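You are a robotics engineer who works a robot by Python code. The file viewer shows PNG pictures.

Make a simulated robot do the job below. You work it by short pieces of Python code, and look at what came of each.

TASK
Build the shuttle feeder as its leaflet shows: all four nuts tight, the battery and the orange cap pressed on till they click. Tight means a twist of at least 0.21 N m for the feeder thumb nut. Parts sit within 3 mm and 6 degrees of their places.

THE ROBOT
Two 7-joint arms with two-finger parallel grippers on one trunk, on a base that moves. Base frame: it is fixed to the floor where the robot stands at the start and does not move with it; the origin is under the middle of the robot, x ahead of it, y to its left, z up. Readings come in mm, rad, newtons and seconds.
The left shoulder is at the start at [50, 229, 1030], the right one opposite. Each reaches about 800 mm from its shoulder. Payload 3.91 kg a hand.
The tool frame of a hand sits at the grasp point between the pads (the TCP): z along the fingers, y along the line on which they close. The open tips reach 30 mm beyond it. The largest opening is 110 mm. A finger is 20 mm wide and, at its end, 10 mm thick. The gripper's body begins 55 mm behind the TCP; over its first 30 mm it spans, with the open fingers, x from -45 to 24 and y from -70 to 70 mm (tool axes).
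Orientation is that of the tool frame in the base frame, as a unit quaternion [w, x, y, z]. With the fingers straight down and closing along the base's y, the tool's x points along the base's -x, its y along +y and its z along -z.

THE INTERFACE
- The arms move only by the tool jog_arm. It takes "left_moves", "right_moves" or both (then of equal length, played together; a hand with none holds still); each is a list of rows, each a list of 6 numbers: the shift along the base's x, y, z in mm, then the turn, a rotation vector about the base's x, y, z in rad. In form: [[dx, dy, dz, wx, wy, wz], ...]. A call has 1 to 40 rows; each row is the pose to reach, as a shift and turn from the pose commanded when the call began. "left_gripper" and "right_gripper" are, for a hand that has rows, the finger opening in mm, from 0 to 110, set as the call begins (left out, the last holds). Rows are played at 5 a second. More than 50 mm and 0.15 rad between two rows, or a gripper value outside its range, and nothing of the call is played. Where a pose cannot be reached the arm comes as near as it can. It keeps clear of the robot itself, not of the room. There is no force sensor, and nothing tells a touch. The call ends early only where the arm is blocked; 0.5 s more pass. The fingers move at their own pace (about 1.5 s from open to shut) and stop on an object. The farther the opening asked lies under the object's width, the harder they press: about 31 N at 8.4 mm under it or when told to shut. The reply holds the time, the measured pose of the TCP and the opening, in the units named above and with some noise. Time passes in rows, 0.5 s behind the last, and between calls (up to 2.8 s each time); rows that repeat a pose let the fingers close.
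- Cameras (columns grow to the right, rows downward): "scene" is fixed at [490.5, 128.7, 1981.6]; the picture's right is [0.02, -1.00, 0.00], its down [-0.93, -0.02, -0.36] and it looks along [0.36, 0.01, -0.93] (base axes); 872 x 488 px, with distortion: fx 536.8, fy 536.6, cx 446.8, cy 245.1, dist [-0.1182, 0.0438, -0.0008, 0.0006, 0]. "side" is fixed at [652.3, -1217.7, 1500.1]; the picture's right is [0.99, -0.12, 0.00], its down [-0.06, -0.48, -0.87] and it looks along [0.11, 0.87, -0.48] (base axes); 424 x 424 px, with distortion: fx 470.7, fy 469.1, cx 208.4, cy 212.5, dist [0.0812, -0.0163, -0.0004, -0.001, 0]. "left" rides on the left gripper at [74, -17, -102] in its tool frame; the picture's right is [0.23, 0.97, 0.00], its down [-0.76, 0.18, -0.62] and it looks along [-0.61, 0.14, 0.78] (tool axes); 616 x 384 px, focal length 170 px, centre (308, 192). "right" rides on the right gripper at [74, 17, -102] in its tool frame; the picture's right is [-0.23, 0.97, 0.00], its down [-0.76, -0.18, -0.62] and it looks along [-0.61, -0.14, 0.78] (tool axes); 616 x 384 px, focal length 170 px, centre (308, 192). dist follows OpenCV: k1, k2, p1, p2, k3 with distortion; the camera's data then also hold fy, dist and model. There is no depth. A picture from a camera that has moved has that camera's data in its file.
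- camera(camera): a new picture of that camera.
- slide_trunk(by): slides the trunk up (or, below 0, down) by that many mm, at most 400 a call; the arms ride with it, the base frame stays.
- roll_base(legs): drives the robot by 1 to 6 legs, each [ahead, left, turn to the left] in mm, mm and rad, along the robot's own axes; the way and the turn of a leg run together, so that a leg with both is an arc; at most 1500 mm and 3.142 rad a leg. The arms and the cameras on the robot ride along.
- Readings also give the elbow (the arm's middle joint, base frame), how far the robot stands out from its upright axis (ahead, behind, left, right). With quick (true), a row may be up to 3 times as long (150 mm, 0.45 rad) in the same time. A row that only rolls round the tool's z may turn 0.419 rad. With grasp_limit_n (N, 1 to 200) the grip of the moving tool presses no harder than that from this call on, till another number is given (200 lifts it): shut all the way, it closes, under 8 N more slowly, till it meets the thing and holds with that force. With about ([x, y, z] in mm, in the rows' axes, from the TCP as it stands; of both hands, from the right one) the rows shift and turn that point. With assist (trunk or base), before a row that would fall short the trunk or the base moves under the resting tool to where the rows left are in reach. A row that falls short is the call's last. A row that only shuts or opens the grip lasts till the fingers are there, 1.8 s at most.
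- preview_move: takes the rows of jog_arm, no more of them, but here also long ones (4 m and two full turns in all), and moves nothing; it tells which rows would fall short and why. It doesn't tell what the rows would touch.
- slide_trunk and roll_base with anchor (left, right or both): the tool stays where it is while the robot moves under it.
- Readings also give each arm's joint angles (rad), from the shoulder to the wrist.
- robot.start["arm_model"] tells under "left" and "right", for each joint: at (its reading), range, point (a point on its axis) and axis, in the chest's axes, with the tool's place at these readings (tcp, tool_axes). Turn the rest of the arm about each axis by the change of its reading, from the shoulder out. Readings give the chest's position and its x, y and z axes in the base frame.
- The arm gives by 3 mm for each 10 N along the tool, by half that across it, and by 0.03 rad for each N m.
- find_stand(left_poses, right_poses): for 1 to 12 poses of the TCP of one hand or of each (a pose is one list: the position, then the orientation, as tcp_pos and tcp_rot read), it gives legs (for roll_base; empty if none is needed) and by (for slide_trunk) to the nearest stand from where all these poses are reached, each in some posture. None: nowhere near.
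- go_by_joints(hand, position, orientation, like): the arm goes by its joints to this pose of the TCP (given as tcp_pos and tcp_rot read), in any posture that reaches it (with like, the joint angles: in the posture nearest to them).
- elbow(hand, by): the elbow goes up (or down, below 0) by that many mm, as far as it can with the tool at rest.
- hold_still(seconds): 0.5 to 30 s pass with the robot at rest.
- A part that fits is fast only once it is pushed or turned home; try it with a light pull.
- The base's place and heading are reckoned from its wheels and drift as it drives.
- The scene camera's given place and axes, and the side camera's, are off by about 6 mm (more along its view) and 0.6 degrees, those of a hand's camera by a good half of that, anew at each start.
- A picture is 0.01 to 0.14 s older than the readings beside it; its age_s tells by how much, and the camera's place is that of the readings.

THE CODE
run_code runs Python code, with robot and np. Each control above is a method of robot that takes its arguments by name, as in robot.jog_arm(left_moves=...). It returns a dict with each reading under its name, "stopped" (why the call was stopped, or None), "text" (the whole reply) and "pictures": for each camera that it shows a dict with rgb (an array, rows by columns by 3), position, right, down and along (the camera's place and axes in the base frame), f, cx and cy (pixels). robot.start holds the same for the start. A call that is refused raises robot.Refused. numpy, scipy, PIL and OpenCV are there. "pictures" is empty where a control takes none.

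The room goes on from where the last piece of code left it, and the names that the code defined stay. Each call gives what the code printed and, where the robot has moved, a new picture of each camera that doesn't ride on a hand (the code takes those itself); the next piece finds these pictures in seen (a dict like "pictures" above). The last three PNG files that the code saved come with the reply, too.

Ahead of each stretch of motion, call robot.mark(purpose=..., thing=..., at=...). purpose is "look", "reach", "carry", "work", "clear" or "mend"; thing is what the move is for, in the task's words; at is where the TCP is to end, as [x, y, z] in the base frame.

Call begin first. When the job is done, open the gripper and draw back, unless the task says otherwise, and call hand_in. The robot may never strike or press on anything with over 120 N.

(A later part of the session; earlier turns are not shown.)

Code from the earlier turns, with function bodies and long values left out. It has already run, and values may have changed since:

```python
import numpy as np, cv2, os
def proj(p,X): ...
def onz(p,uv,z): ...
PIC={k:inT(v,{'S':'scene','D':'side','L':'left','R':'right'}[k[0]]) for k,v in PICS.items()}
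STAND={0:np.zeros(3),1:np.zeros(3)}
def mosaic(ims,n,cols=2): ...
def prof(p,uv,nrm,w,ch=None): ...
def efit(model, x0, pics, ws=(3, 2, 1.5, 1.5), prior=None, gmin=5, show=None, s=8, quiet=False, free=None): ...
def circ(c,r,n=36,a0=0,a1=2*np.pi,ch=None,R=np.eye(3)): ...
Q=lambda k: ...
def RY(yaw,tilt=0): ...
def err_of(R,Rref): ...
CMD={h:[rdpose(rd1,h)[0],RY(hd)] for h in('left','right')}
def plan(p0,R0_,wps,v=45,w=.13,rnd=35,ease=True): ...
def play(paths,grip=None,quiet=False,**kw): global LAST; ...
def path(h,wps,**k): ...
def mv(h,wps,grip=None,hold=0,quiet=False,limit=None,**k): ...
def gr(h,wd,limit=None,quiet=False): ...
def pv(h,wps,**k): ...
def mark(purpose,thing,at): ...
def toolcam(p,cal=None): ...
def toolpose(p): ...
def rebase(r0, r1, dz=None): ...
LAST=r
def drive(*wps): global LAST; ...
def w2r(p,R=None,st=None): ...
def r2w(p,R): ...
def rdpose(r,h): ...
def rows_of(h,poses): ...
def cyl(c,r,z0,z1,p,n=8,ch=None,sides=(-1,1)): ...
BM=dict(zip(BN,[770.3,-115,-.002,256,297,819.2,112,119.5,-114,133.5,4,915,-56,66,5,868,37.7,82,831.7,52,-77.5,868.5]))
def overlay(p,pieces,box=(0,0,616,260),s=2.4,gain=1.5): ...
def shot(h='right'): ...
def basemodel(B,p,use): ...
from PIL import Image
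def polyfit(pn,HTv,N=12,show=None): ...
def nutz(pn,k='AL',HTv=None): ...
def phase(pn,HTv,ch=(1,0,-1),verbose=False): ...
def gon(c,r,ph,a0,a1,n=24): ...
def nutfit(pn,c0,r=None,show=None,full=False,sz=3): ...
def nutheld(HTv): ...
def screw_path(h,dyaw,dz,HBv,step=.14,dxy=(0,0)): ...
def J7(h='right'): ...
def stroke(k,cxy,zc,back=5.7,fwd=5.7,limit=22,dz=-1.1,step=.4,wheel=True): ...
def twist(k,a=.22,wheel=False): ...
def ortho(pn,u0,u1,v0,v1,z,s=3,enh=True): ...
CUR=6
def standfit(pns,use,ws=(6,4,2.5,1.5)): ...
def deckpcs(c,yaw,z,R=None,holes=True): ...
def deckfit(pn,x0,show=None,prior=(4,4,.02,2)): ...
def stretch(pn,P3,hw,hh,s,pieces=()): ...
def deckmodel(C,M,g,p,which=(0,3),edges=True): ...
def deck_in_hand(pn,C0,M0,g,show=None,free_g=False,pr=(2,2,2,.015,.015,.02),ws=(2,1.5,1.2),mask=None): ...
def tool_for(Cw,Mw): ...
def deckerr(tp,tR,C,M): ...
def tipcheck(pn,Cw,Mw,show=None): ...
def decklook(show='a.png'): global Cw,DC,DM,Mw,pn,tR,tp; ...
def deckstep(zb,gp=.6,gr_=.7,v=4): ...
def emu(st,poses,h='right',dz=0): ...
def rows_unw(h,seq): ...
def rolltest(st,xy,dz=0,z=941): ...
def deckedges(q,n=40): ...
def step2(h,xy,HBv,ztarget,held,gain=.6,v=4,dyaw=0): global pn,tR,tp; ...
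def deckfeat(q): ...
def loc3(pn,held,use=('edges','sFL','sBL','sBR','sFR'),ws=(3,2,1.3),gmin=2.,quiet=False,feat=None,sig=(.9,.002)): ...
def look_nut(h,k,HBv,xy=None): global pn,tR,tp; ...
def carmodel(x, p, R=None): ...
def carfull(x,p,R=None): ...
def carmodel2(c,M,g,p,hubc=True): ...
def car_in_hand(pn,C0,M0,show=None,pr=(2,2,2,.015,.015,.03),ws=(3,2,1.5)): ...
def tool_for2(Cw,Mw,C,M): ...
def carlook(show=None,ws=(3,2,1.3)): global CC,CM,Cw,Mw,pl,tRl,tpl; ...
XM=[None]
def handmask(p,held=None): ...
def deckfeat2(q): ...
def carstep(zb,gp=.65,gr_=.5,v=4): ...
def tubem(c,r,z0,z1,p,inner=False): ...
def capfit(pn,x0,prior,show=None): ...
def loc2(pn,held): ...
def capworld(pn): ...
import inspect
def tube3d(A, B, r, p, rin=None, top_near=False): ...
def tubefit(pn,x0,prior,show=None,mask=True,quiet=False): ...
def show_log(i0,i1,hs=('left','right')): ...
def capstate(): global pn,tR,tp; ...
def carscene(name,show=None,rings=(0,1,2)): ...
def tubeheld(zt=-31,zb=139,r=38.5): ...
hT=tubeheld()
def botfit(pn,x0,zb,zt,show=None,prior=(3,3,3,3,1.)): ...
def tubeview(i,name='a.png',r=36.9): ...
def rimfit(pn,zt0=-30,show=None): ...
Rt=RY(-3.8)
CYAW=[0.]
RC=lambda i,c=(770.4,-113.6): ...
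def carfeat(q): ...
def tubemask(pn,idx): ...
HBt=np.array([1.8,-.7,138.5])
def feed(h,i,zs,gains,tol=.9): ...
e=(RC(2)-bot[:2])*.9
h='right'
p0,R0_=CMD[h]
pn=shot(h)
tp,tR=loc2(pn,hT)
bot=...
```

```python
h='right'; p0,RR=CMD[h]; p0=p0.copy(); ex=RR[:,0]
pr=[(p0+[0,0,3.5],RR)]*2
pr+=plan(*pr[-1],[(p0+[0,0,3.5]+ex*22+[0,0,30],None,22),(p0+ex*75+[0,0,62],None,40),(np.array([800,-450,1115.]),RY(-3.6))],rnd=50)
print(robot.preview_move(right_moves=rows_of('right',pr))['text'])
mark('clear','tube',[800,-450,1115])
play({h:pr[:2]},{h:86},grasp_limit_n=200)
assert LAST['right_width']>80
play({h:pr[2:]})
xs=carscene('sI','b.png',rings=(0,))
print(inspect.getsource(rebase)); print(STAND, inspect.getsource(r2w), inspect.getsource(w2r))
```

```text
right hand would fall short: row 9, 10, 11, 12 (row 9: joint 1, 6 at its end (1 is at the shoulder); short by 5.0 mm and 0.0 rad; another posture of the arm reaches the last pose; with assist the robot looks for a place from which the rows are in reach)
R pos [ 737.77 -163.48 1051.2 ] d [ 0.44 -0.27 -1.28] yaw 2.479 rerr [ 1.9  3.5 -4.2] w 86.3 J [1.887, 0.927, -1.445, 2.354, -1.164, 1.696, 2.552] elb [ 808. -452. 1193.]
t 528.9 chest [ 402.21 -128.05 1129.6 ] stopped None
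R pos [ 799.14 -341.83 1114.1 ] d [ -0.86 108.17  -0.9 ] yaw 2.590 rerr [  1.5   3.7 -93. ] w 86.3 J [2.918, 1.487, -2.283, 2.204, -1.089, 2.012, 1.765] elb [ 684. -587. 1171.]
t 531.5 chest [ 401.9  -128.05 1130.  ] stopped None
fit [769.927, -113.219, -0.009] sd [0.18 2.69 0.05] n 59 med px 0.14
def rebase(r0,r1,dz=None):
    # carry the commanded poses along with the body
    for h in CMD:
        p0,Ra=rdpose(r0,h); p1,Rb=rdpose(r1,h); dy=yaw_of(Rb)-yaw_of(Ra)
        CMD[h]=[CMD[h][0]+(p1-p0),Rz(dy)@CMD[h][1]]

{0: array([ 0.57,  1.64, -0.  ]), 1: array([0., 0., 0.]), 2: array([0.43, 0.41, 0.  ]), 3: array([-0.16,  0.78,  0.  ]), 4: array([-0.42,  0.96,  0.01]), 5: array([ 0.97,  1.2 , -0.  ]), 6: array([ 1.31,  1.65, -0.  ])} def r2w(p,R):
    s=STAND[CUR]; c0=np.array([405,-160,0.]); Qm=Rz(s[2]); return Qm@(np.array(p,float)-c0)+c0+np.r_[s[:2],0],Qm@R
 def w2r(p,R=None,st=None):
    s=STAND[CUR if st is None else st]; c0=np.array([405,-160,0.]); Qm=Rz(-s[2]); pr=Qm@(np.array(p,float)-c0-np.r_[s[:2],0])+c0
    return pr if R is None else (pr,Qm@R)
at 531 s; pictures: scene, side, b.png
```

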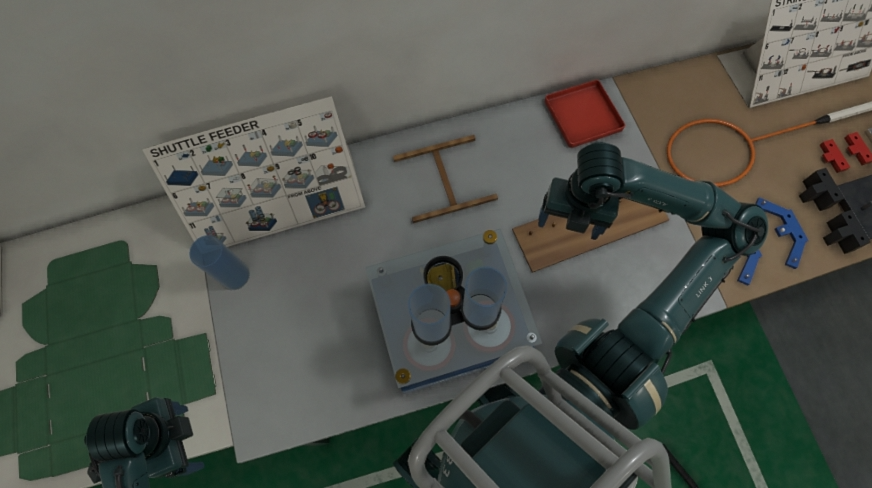

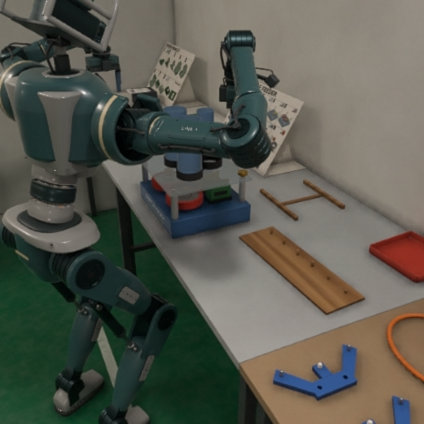

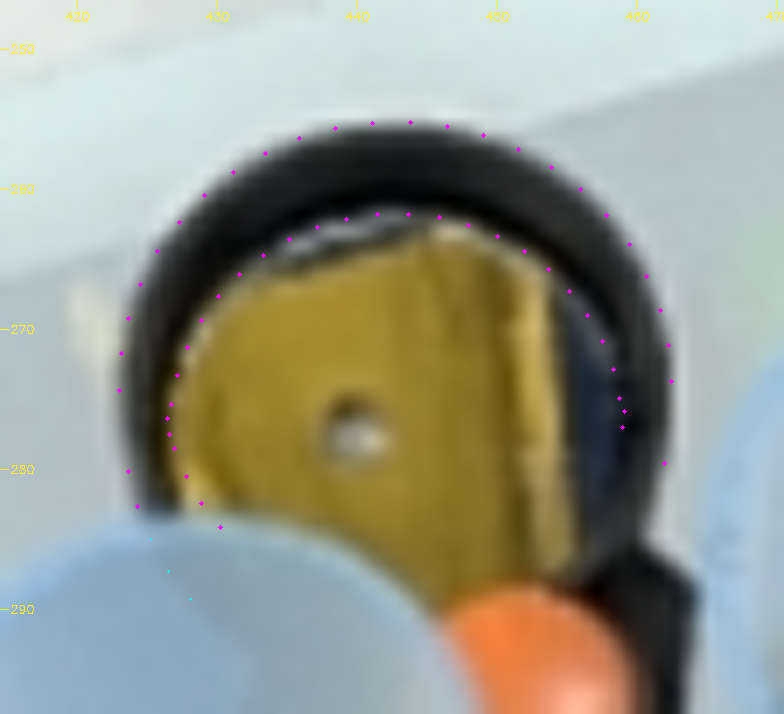

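```python
print(LAST['text'][-400:])
t1,R1=rdpose(LAST,'right'); CMD['right']=[t1.copy(),R1.copy()]
mark('reach','tube',[877,275,1058])
drive((440,-110,0.0))
STAND[7]=STAND[CUR].copy(); CUR=7
print(CMD)
```

```text
can: row 7 (row 7: joint 1, 6 at its end (1 is at the shoulder); short by 4.0 mm and 0.0 rad)
right joints allow a turn about the tool's z of: [1.222, -4.712]
trunk travel left (down, up): [-351.0, 152.0]
robot x, y, heading: [423.4, 0.8, 0.737]
stands out: [497.0, 295.0, 572.0, 601.0]
chest position: [421.8, 1.5, 1130.0]
chest axes: [[0.7412, 0.6712, 0.0], [-0.6712, 0.7412, 0.0], [0.0, 0.0, 1.0]]
legs [[39.68212264455317, 8.375603206107527, -0.4229647914811321]]
L pos [ 871.82  273.58 1058.5 ] d [ 5.32 -0.37 -1.6 ] yaw -1.865 rerr [-0.8 -2.7  1. ] w 89.8 J [1.772, 1.192, -1.45, 1.709, 1.689, -1.862, -1.333] elb [ 609.  401. 1156.]
R pos [ 712.52 -466.62 1115.1 ] d [0. 0. 0.] yaw 2.173 rerr [-1.8 -1.   0. ] w 86.3 J [2.916, 1.487, -2.281, 2.206, -1.089, 2.012, 1.766] elb [ 512. -649. 1167.]
t 533.2 chest [ 436.84 -111.9  1130.3 ] stopped None
heading 0.006813789556098512
{'left': [array([ 866.5 ,  273.96, 1060.1 ]), array([[ 0.29,  0.96,  0.  ],
       [ 0.96, -0.29,  0.  ],
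       [ 0.  ,  0.  , -1.  ]])], 'right': [array([ 712.52, -466.62, 1115.1 ]), array([[ 0.57, -0.82, -0.  ],
       [-0.82, -0.57,  0.  ],
       [-0.  ,  0.  , -1.  ]])]}
at 533 s; pictures: scene, side
```

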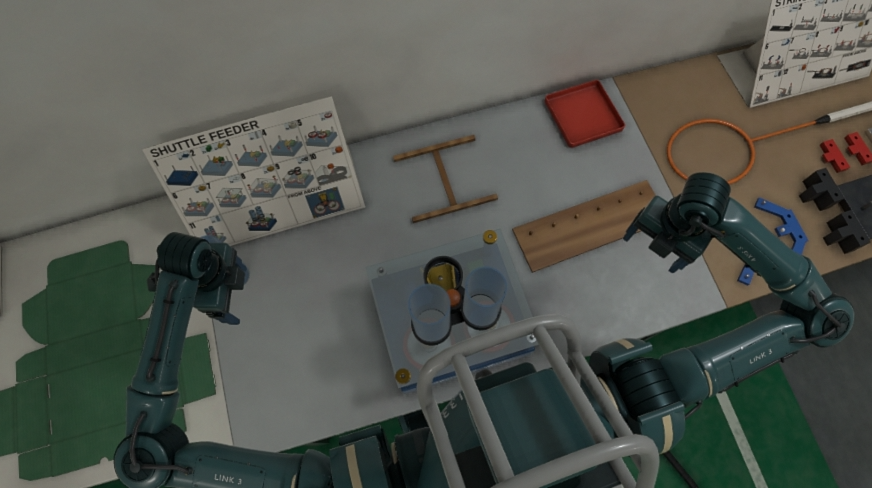

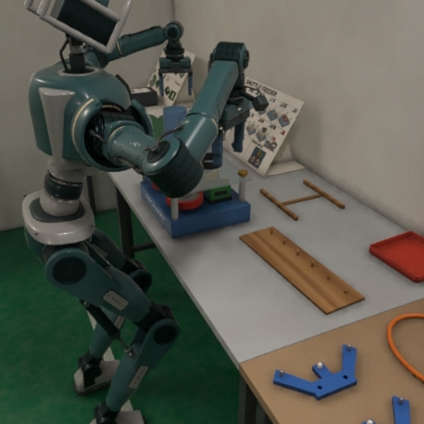

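```python
XM[0]=None
pa=shot('left'); pb=shot('right'); qs=Q('sI')
print('leaflet foot',onz(qs,np.array([197.,252]),757),onz(qs,np.array([366.,208]),757))
def feats(q,k): return basemodel(BM,q,['edges'])+deckfeat(q)[:4]
ims=[overlay(Q(k),feats(Q(k),k)+tubem([1028,352.5],36.7,757,925,Q(k)),(0,0,616,280),1.8,1.4) for k in (pa,pb)]
mosaic(ims,'a.png',1)
```

```text
leaflet foot [1115.31  435.21  757.  ] [1104.32    3.04  757.  ]
at 533 s; pictures: a.png
```

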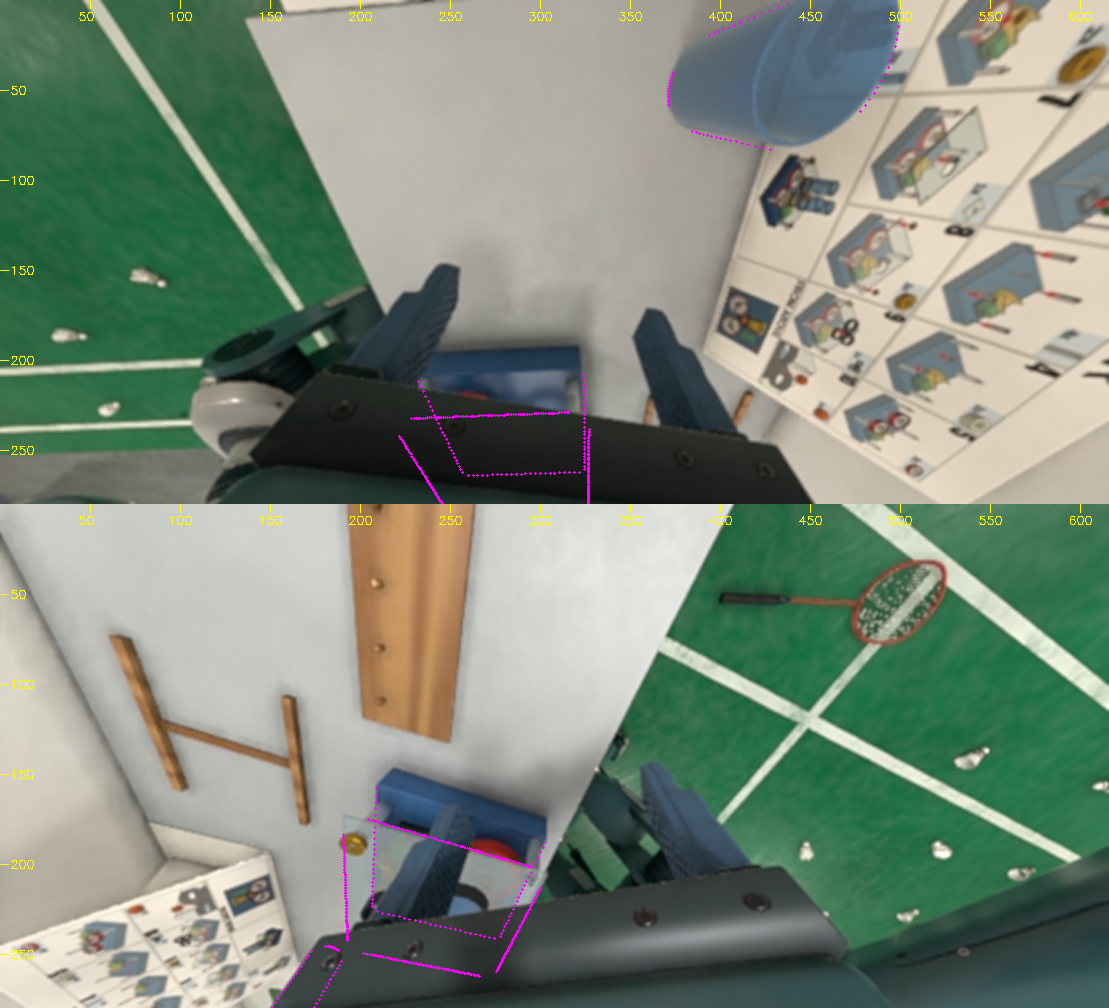

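```python
h='left'; R2=RY(-2.0); Rb=RY(-3.05); c2=np.array([1028.-4,352.5]); RB=RC(0)
w1=[(np.r_[c2-[25,12],1020],R2),(np.r_[c2,986],R2,22)]
w2=[(np.r_[c2,896],R2,24),(np.r_[c2,946],R2),(np.r_[c2-[35,60],1080],RY(-2.2)),(np.r_[RB+[45,85],1116],RY(-2.9)),(np.r_[RB,1116],Rb),(np.r_[RB,1052],Rb),(np.r_[RB+[22,2],1085],Rb),(np.r_[RB+[75,7],1114],Rb),(np.array([900,200,1100.]),RY(-2.2))]
seq=path(h,w1+w2,v=60,w=.2,rnd=5); seq=seq[::max(1,len(seq)//38+1)]+[seq[-1]]
txt=robot.preview_move(left_moves=rows_unw(h,seq))['text']; print(len(seq),txt)
assert 'every row' in txt
mark('reach','tube',np.r_[c2,896])
mv(h,w1,grip=92,hold=1)
pl4=shot(h); t0,R0_=toolpose(PIC[pl4])
xb=botfit(pl4,[0,0,0,0,36.8],t0[2]-756,t0[2]-925.3,'a.png',prior=(6,6,6,6,.2))
A=t0+R0_@[xb[0],xb[1],t0[2]-925.3]; B=t0+R0_@[xb[2],xb[3],t0[2]-756]; print(A,B,'tcp-cmd',t0-CMD[h][0])
```

```text
30 every row is in reach
L pos [1030.28  348.86  985.  ] d [ 6.28 -3.64 -1.  ] yaw -2.003 rerr [-1.8 -0.8 -2.5] w 91.7 J [1.621, 0.705, -1.477, 0.637, 1.494, -1.679, -2.077] elb [ 733.  309. 1144.]
t 534.9 chest [ 437.03 -111.96 1130.3 ] stopped None
fit [-2.719, -1.245, -3.717, 1.444, 36.69] sd [0.47 0.18 0.79 0.57 0.18] n 62 med px 0.13
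[1029.32  348.39  925.31] [1031.28  345.85  756.01] tcp-cmd [ 7.61 -1.99 -1.37]
at 535 s; pictures: scene, side, a.png
```

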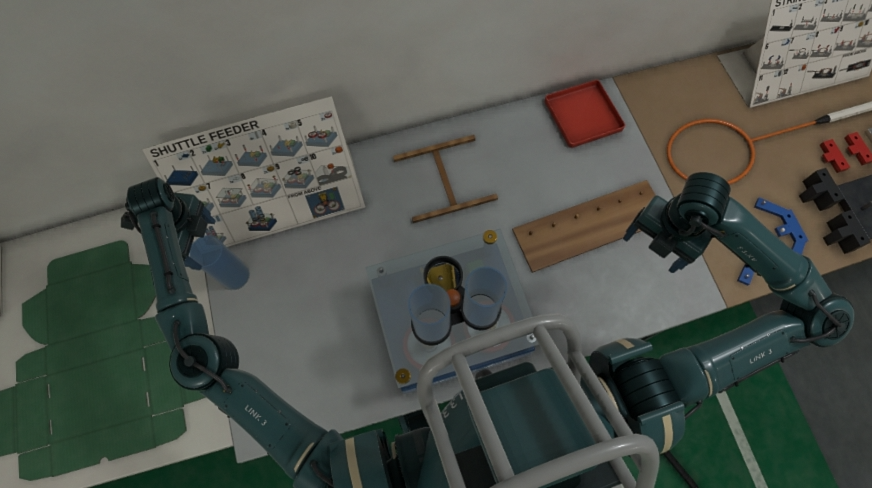

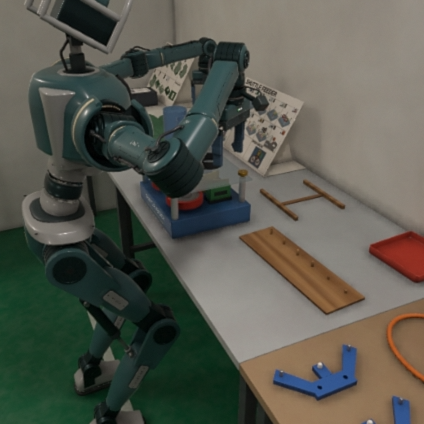

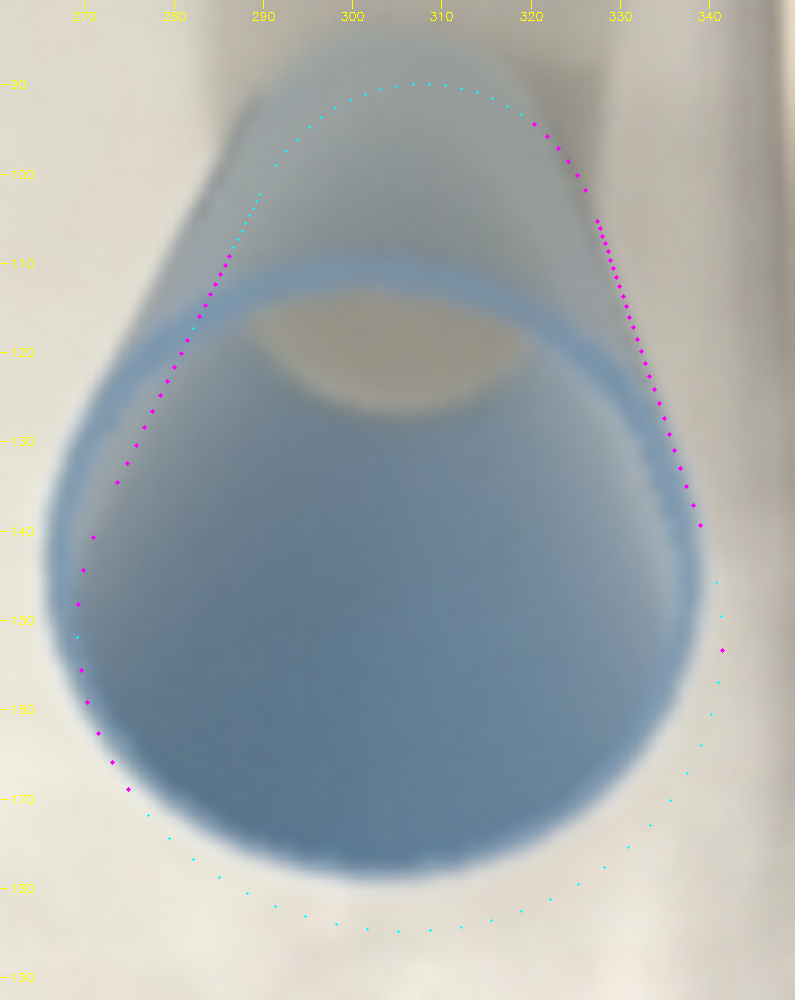

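```python
tq=toolcam(PIC[pl4]); zt=t0[2]-925.3
P=np.array([onz(tq,np.array(u,float),zt) for u in [(303,179.6),(302,109),(265.5,144),(339.5,147)]]); c0=np.array([(P[0,0]+P[1,0])/2,(P[2,1]+P[3,1])/2]); print(P,c0)
xb=botfit(pl4,[*c0,*c0,36.8],t0[2]-756,zt,prior=(6,6,6,6,.2)); xb=botfit(pl4,xb,t0[2]-756,zt,'a.png',prior=(6,6,6,6,.2))
A=t0+R0_@[xb[0],xb[1],zt]; B=t0+R0_@[xb[2],xb[3],t0[2]-756]; print(A,B,'tcp-cmd',t0-CMD[h][0])
```

```text
[[-32.17   2.81  59.33]
 [ 39.7  -13.78  59.33]
 [  0.53 -41.9   59.33]
 [ 14.43  29.58  59.33]] [ 3.77 -6.16]
fit [3.807, -5.73, 6.946, -5.7, 36.299] sd [0.11 0.07 0.29 0.16 0.05] n 109 med px 0.07
fit [3.786, -5.734, 7.076, -5.683, 36.291] sd [0.11 0.07 0.29 0.16 0.04] n 108 med px 0.07
[1027.96  356.17  925.28] [1029.32  358.64  755.98] tcp-cmd [ 7.61 -1.99 -1.37]
at 535 s; pictures: a.png
```

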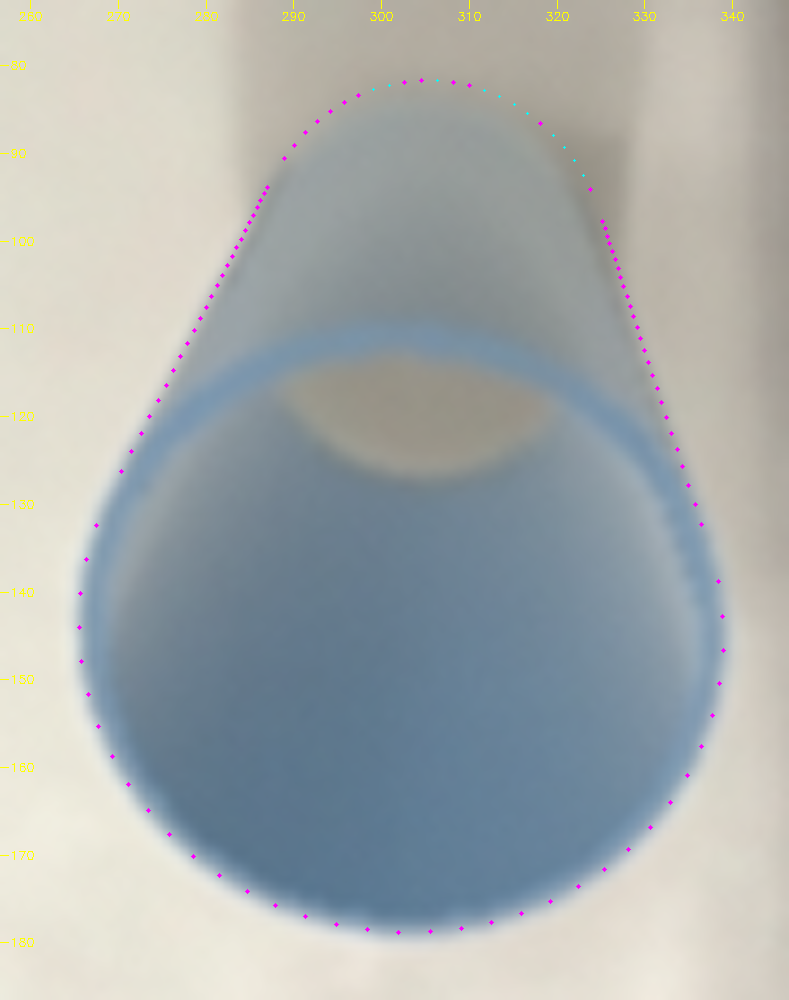

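```python
h='left'; p0,R0c=CMD[h]; c2=(p0+R0c@[3.9,-5.7,0])[:2]
mv(h,[(np.r_[c2,968],None,10),(np.r_[c2,896.5],None,24)],hold=1,rnd=8)
pl5=shot(h); t0,R0_=toolpose(PIC[pl5]); print(t0,'vertical in tool',R0_.T@[0,0,-170.])
xb=botfit(pl5,[0,0,0.5,0,36.8],t0[2]-756,t0[2]-925.3,'a.png',prior=(3,3,3,3,.2)); xr=rimfit(pl5,t0[2]-925.3)
```

```text
L pos [1025.55  357.95  893.9 ] d [ 5.11 -0.46 -2.6 ] yaw -2.003 rerr [-1.  -2.6 -2.5] w 91.7 J [1.45, 0.733, -1.487, 0.66, 1.515, -1.503, -2.08] elb [ 729.  311. 1104.]
t 536.7 chest [ 435.91 -110.86 1133.3 ] stopped None
[1025.14  358.65  893.6 ] vertical in tool [  0.38  -0.4  170.  ]
fit [-2.498, 3.563, -2.125, 2.653, 36.841] sd [0.47 0.12 0.23 0.14 0.16] n 71 med px 0.07
fit [-2.33, 0.3, -30.101] sd [0.7  0.14 1.19] n 28 med px 0.4
at 537 s; pictures: scene, side, a.png
```

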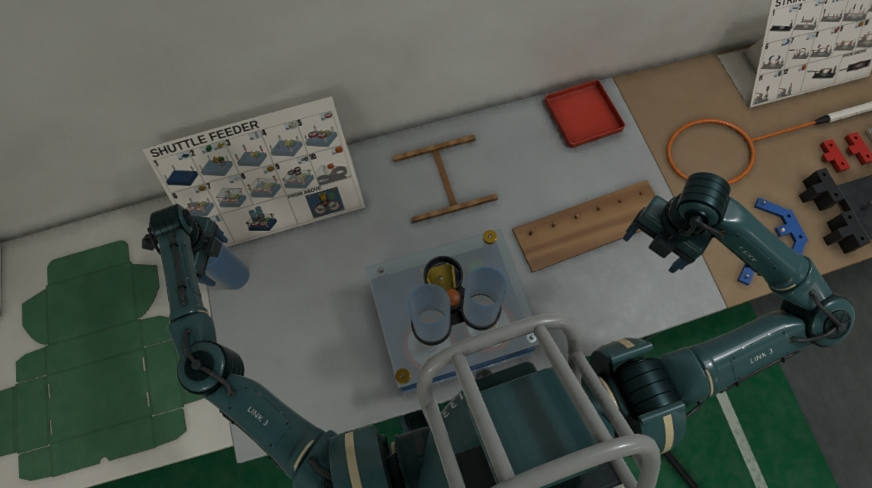

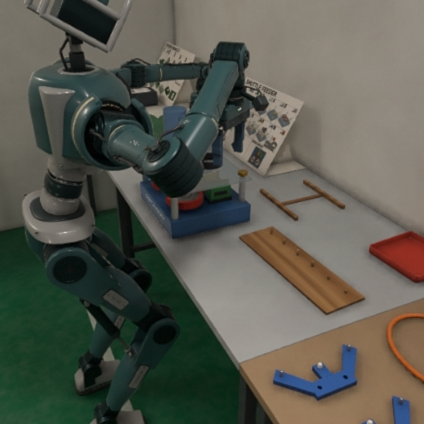

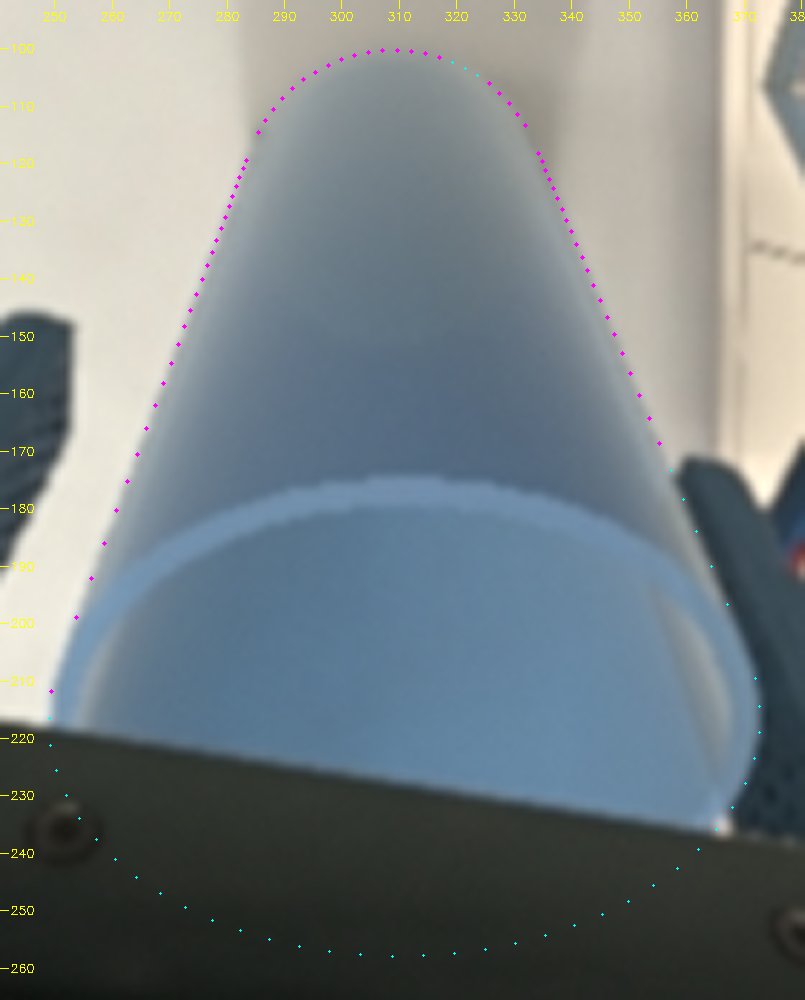

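```python
h='left'; p0,R0c=CMD[h]; p1=p0+R0c@[-1.8,2.3,0]
play({h:[(p1,R0c)]*3},{h:0},grasp_limit_n=22)
if LAST['left_width']>74: gr(h,0,22)
pl6=shot(h); t0,R0_=toolpose(PIC[pl6]); print(t0,'vertical in tool',R0_.T@[0,0,-170.],'tilt',err_of(R0_,R2)*1e3)
xr=rimfit(pl6,-31.5); zb2=138.5+(xr[2]+29.8)
xb=botfit(pl6,[-.6,.6,-.3,0.3,36.85],137,-31.3,'a.png',prior=(3,3,3,3,.15)); print(zb2)
off=np.array([-4.,0.]); p0=CMD[h][0].copy(); CYAW[0]=-.011; RB=RC(0)
wps=[(p0+[0,0,50],None,25),(np.r_[p0[:2]-[35,60],1080],RY(-2.2)),(np.r_[RB+[45,85],1116],RY(-2.9)),(np.r_[RB+off,1114],Rb,30),(np.r_[RB+off,1092],None,15)]
pv(h,wps,rnd=60)
```

```text
L pos [1026.08  355.05  894.7 ] d [ 4.3  -0.77 -1.8 ] yaw -2.000 rerr [-1.  -2.6  0.3] w 71.0 J [1.452, 0.726, -1.485, 0.658, 1.513, -1.504, -2.075] elb [ 726.  311. 1108.]
t 537.7 chest [ 435.91 -110.86 1133.3 ] stopped None
[1026.02  356.11  894.01] vertical in tool [  0.15  -0.45 170.  ] tilt [-1.91 -2.07  0.21]
fit [-0.518, 0.725, -30.763] sd [0.38 0.13 0.63] n 30 med px 0.18
fit [-0.759, 1.017, -0.009, -0.044, 36.881] sd [0.51 0.28 0.19 0.15 0.14] n 59 med px 0.1
137.53698746324574
every row is in reach
at 538 s; pictures: scene, side, a.png
```

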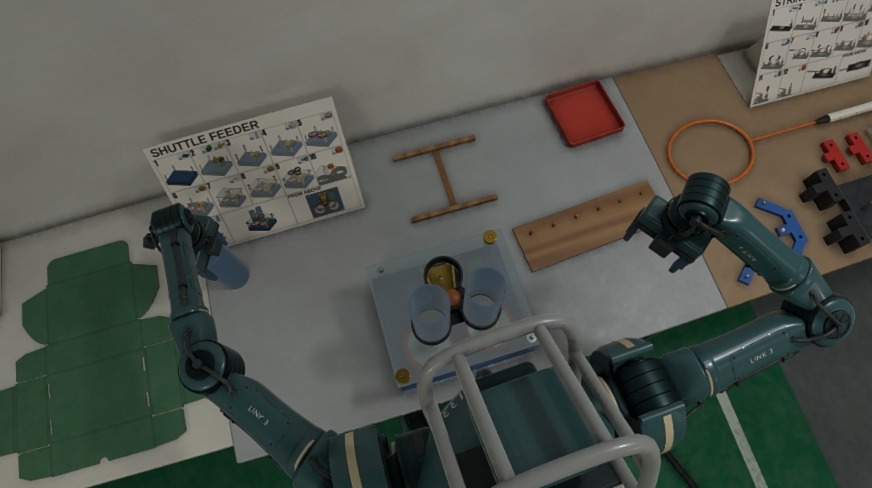

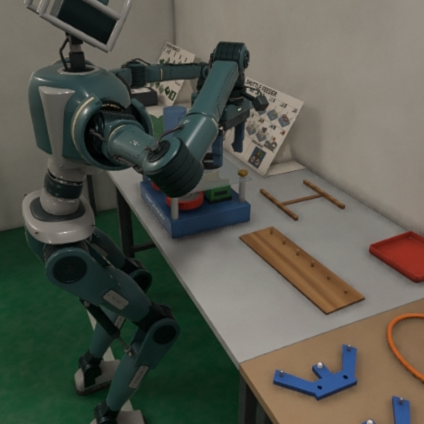

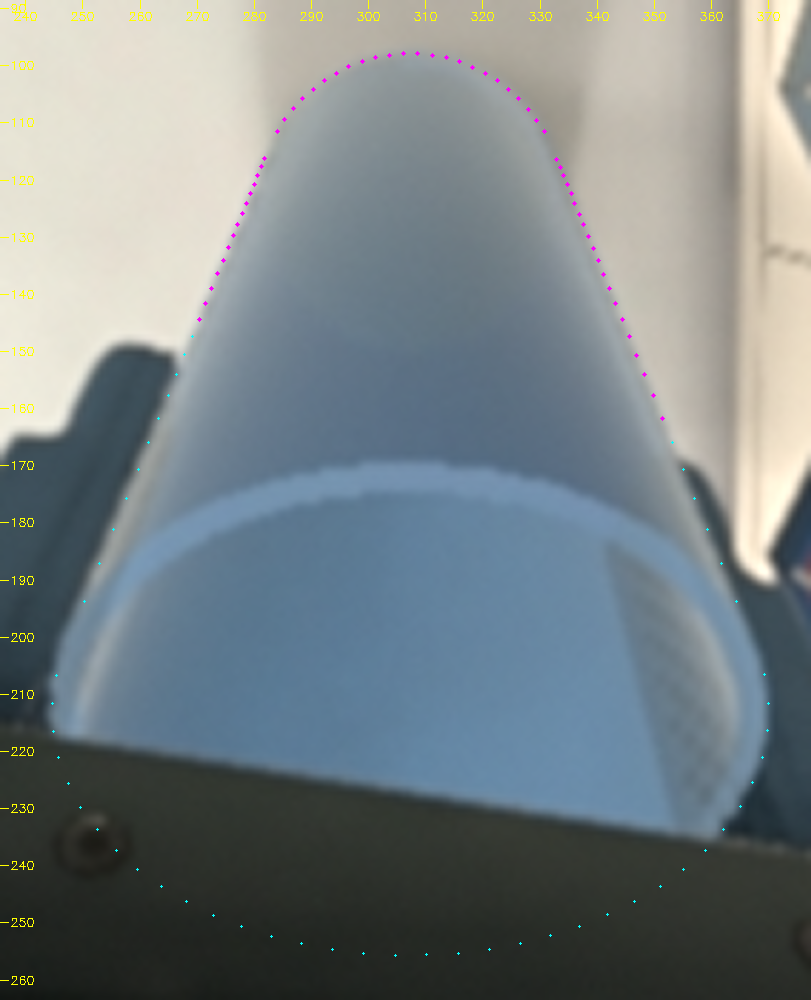

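```python
mark('carry','tube',np.r_[RB,1051])
mv('left',wps,rnd=60,hold=1)
pn=shot('left'); HBt=np.array([-.15,0.,137.5])
xb=botfit(pn,[-.6,.8,-.1,0,36.85],137.5,-30.8,prior=(3,3,3,3,.15)); rimfit(pn,-30.8)
tubemask(pn,[1,2])
loc3(pn,hT,feat=carfeat,ws=(5,3,2),sig=(3,.003)); tp,tR=toolpose(PIC[pn]); bot=tp+tR@HBt
print('tcp',tp,'tcp-cmd',tp-CMD['left'][0],'tilt',err_of(tR,Rb)*1e3,'bottom',bot,bot[:2]-RC(0))
tubeview(0)
Image.fromarray(overlay(Q(pn),carfeat(Q(pn)),(120,0,500,250),2.7,1.5)).save('b.png')
```

```text
L pos [ 832.05 -114.42 1089.4 ] d [ 5.65 -0.16 -2.6 ] yaw -3.044 rerr [ 1.5 -4.2  6.4] w 70.9 J [1.901, 0.244, -1.478, 1.651, 1.904, -1.71, -1.606] elb [ 772.  174. 1230.]
t 542.6 chest [ 436.34 -111.84 1129.5 ] stopped None
fit [0.096, 0.263, 0.44, 0.07, 36.837] sd [0.56 0.34 0.19 0.15 0.14] n 58 med px 0.14
fit [-0.425, 0.715, -30.961] sd [0.53 0.13 0.88] n 30 med px 0.18
loc L228 own-mu [ 3.   -0.33 -0.77 -4.67 -0.57 -0.54] sd [0.56 0.91 0.29] n 230 med 0.09
tcp [ 835.18 -114.82 1088.12] tcp-cmd [ 8.78 -0.56 -3.88] tilt [-4.32 -2.21  4.25] bottom [ 835.34 -115.42  950.62] [ 4.94 -1.16]
at 543 s; pictures: scene, side, a.png, b.png
```

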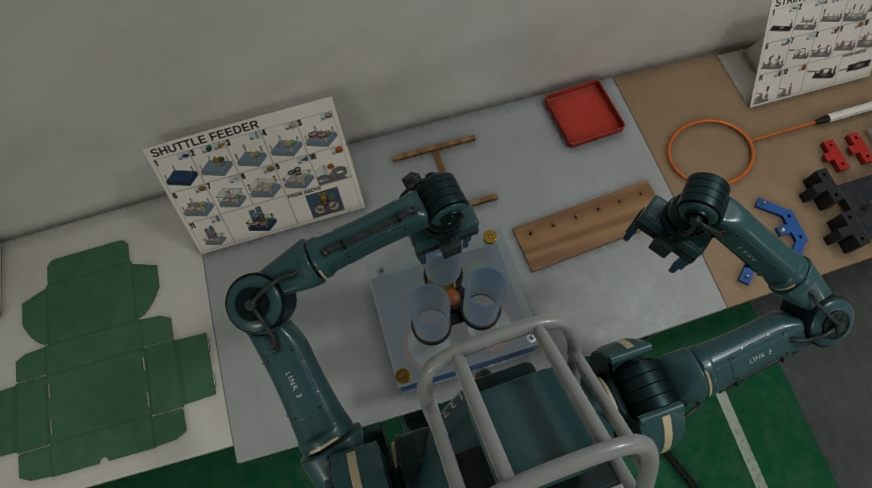

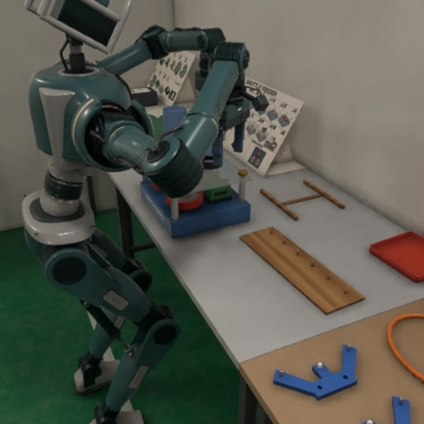

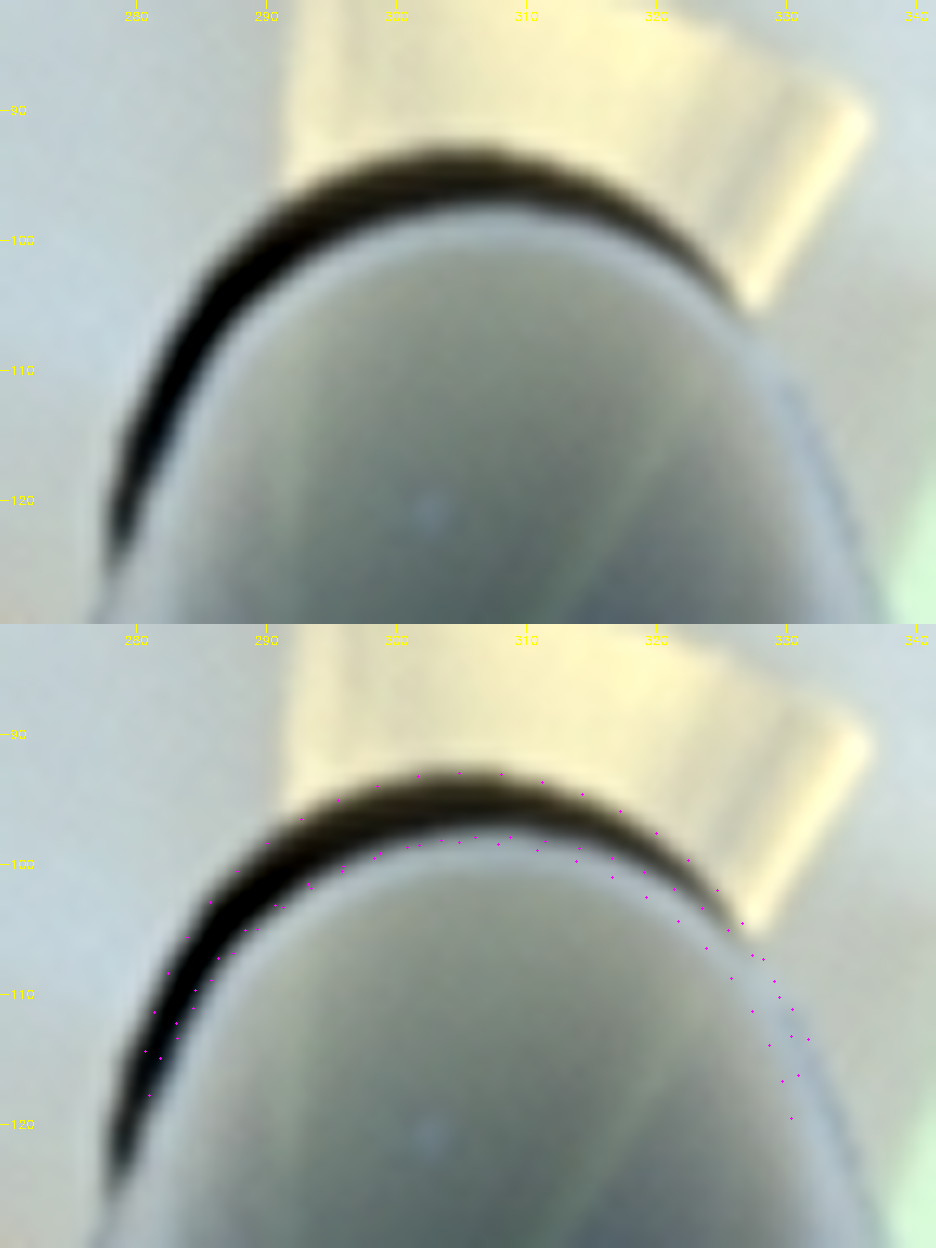

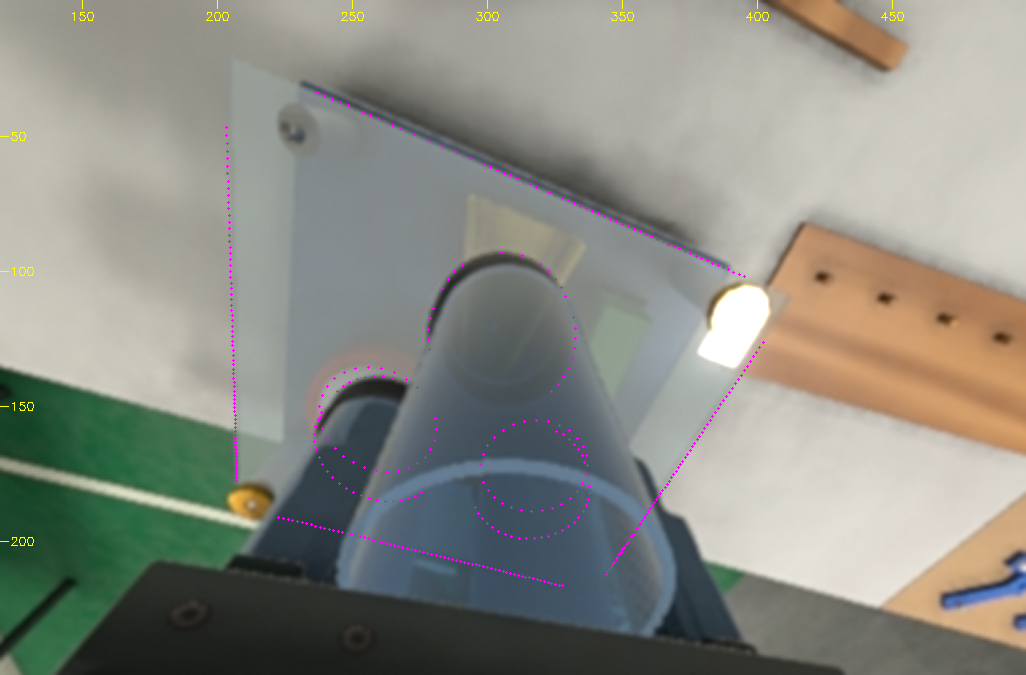

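```python
def ringfit(pn,i,show=None,x0=(0,0)):
    q=Q(pn); tp_,tR_=toolpose(PIC[pn]); m=np.ones((384,616),np.uint8)
    P=np.array([tp_+tR_@[HBt[0]+36.9*np.cos(a),HBt[1]+36.9*np.sin(a),z] for a in np.linspace(0,6.28,60) for z in(-30,HBt[2])])
    cv2.fillConvexPoly(m,cv2.convexHull((proj(q,P)*16).round().astype(np.int32)),0,shift=4); q['mask']=cv2.erode(m,np.ones((3,3),np.uint8))
    def mod(x,p):
        c=RC(i)+x[:2]; d=p['position'][:2]-c; a0=np.arctan2(d[1],d[0]); da=np.arccos(40.18/np.linalg.norm(d))
        return [circ(np.r_[c,908.3],40.18+x[2],40,a0-da,a0+da),circ(np.r_[c,930.8],40.18+x[2],10,a0+da,a0+da+.7),circ(np.r_[c,930.8],40.18+x[2],10,a0-da-.7,a0-da)]+cyl(c,40.18+x[2],908.3,930.8,p,4)
    x=efit(mod,[*x0,0],[q],ws=(2,1.5,1.2),prior=[3,3,.15],show=show,gmin=6)
    b=tp_+tR_@HBt; print(pn,'ring',RC(i)+x[:2],'tube-ring',b[:2]-RC(i)-x[:2],'z',round(b[2],1)); return RC(i)+x[:2]
rc=ringfit(pn,0,'a.png')
# the same measure on tube 1's entry, as a check
HB_=HBt.copy(); cy=CYAW[0]; HBt=np.array([-.25,.75,138.5]); CYAW[0]=-.005
for k in ('L210','L211','L212','L213'): ringfit(k,1)
HBt=np.array([1.8,-.7,138.5]); CYAW[0]=0
for k in ('R218','R219','R220','R221','R222'): ringfit(k,2)
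HBt=HB_; CYAW[0]=cy
q=Q(pn); mosaic([stretch(pn,[890,30,905],40,30,6,carfeat(q)),stretch(pn,[660,30,905],40,30,6,carfeat(q)),stretch(pn,[890,-250,905],40,30,6,carfeat(q)),stretch(pn,[760,-50,905],40,30,6,carfeat(q))],'b.png',2)
```

```text
fit [-0.294, 0.276, -0.035] sd [0.17 0.16 0.15] n 41 med px 0.09
L228 ring [ 830.1  -113.98] tube-ring [ 5.23 -1.44] z 950.6
fit [0.119, 0.624, -0.113] sd [0.18 0.14 0.16] n 56 med px 0.08
L210 ring [740.78 -60.87] tube-ring [ 0.84 -1.54] z 938.8
fit [-0.081, 0.589, -0.11] sd [0.18 0.13 0.15] n 56 med px 0.08
L211 ring [740.58 -60.9 ] tube-ring [ 0.53 -0.58] z 933.9
fit [0.03, 0.558, -0.054] sd [0.15 0.12 0.13] n 57 med px 0.09
L212 ring [740.69 -60.93] tube-ring [ 1.06 -0.1 ] z 926.1
fit [-0.403, 0.376, -0.084] sd [0.16 0.12 0.14] n 55 med px 0.08
L213 ring [740.26 -61.11] tube-ring [ 0.3  -0.44] z 913.7
fit [-0.041, -0.426, -0.199] sd [0.16 0.23 0.21] n 53 med px 0.06
R218 ring [ 740.36 -165.99] tube-ring [1.03 0.64] z 933.2
fit [-0.082, -0.422, -0.231] sd [0.16 0.27 0.24] n 51 med px 0.07
R219 ring [ 740.32 -165.98] tube-ring [0.99 0.95] z 932.2
fit [-0.058, -0.144, 0.001] sd [0.12 0.15 0.13] n 56 med px 0.1
R220 ring [ 740.34 -165.71] tube-ring [-0.76  0.03] z 932.4
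fit [-0.36, -0.545, -0.066] sd [0.13 0.17 0.15] n 54 med px 0.09
R221 ring [ 740.04 -166.11] tube-ring [-0.59 -0.31] z 928.5
fit [-0.463, -0.633, 0.017] sd [0.11 0.15 0.12] n 56 med px 0.05
R222 ring [ 739.94 -166.19] tube-ring [0.33 0.99] z 914.0
at 543 s; pictures: a.png, b.png
```

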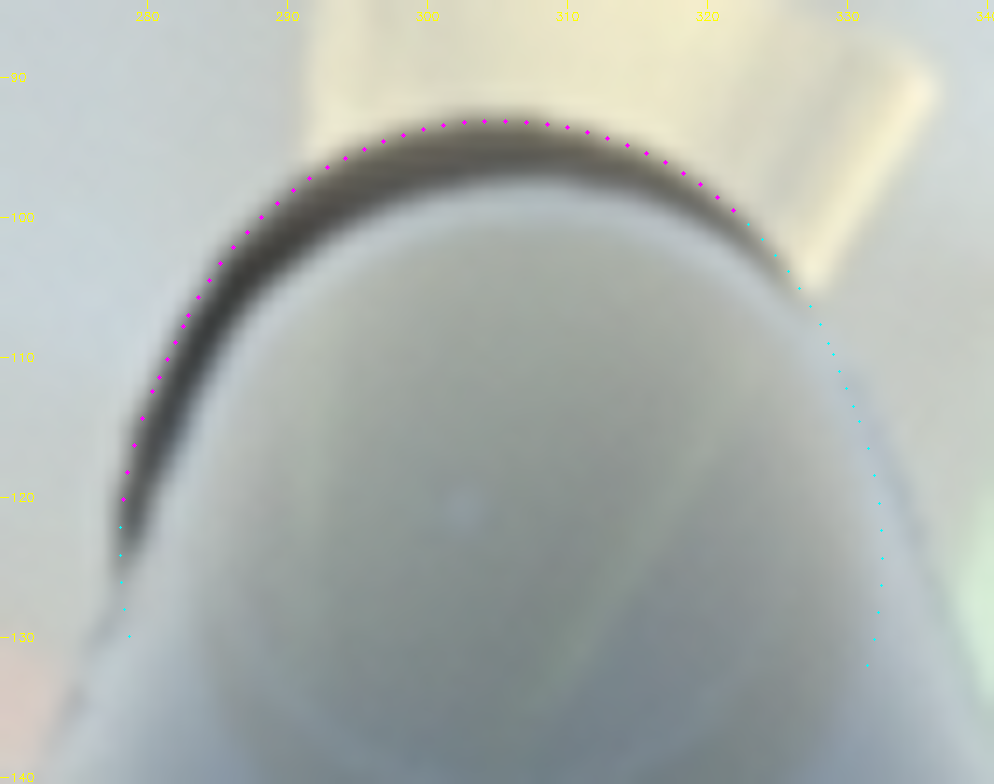

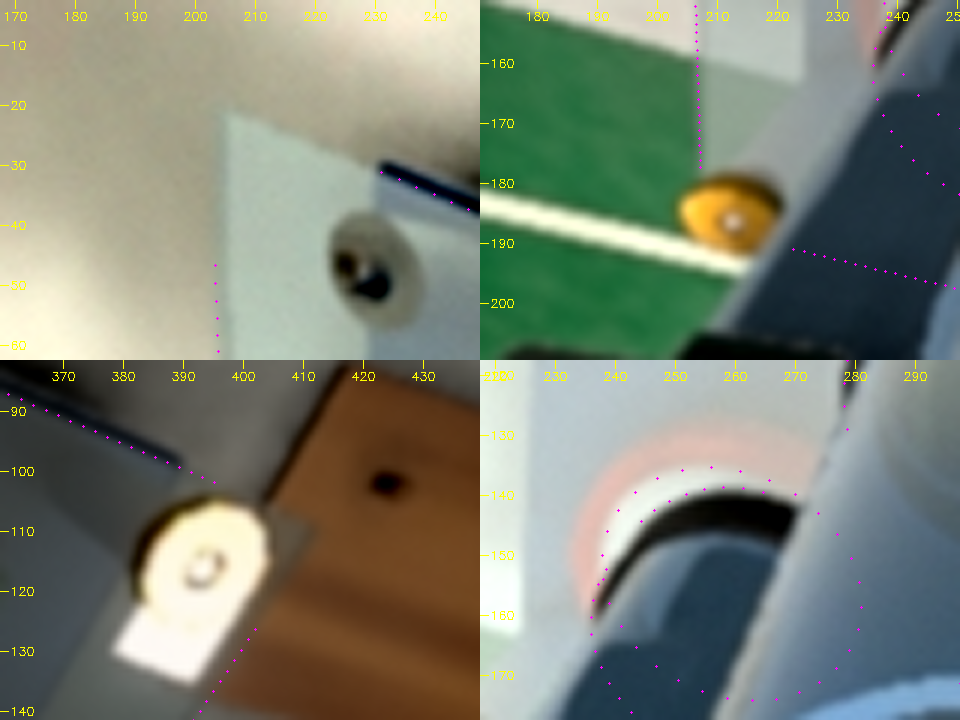

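```python
for k in ('L209','L213','R216','R222','L228'):
    q=Q(k); o=[]
    for (P3,T3,_) in deckfeat(q)[:4]+deckfeat(q)[6:]:
        uv=proj(q,P3); tg=proj(q,P3+.01*T3)-uv; tg/=np.linalg.norm(tg,axis=1)[:,None]; nr=np.c_[tg[:,1],-tg[:,0]]
        ok=(uv[:,0]>6)&(uv[:,0]<609)&(uv[:,1]>6)&(uv[:,1]<250); uv,nr=uv[ok],nr[ok]
        if len(uv)<3: o.append(None); continue
        off,gm=prof(q,uv,nr,3.5,None); w=(gm>2.5)&(PIC[k]['mask'][uv[:,1].round().astype(int),uv[:,0].round().astype(int)]>0)
        o.append((int(w.sum()),round(float(np.median(off[w])),2),round(float(np.median(gm[w])),1)) if w.sum()>3 else None)
    print(k,o,'tcp z',round(toolpose(PIC[k])[0][2],1),'reading',PIC[k]['rd'][PIC[k]['kind']+'_tcp_pos'][2])
print(BM)
q=Q('L228'); Image.fromarray(overlay(q,basemodel(BM,q,['edges','sFL','sBL','sBR','sFR']),(180,0,430,220),4,1.5)).save('a.png')
```

```text
L209 [(6, 0.01, 11.1), (21, 0.04, 9.2), (70, 0.08, 8.7), (69, -0.1, 12.8), (18, -0.18, 17.0), (18, -0.11, 78.7)] tcp z 1091.5 reading 1091.1
L213 [None, (21, 0.09, 13.3), (67, 0.01, 9.5), (70, -0.15, 8.6), (18, -0.3, 13.2), (14, -0.26, 82.8)] tcp z 1052.2 reading 1051.2
R216 [(57, 0.04, 9.1), (49, -0.11, 8.4), (11, 0.35, 43.6), (32, -0.12, 8.6), None, (13, 0.03, 4.0)] tcp z 1091.6 reading 1090.1
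R222 [(53, 0.01, 9.6), (44, -0.29, 8.5), (12, 0.51, 36.6), (32, -0.04, 11.7), None, (13, -0.19, 3.6)] tcp z 1052.5 reading 1051.6
L228 [(69, 0.0, 36.9), (32, -0.03, 12.9), None, (70, -0.14, 6.8), (4, -0.52, 12.4), None] tcp z 1088.1 reading 1089.4
{'u': np.float64(770.7742429567764), 'v': np.float64(-113.9557122837982), 'yaw': np.float64(-0.003025741242987417), 'L': np.float64(258.3261450404451), 'W': np.float64(298.9386287771148), 'z': np.float64(818.9209574878371), 'bx': np.float64(112.9702325804729), 'by': np.float64(120.10536403470923), 'fx': np.float64(-112.90123928794114), 'fy': np.float64(133.76899551194165), 'pr': np.float64(3.7491704448242253), 'pz': np.float64(915.0000000036739), 'ax': np.float64(-55.0915797425787), 'ay': np.float64(65.7863476878416), 'ar': np.float64(4.927670585912308), 'az': np.float64(868.0), 'p1': np.float64(37.865747915013266), 'p2': np.float64(81.94599811841955), 'pinz': np.float64(832.4608107388528), 'bu': np.float64(52.56455960268311), 'bv': np.float64(-77.79986814538911), 'bz': np.float64(870.8897649814616)}
at 543 s; pictures: a.png
```

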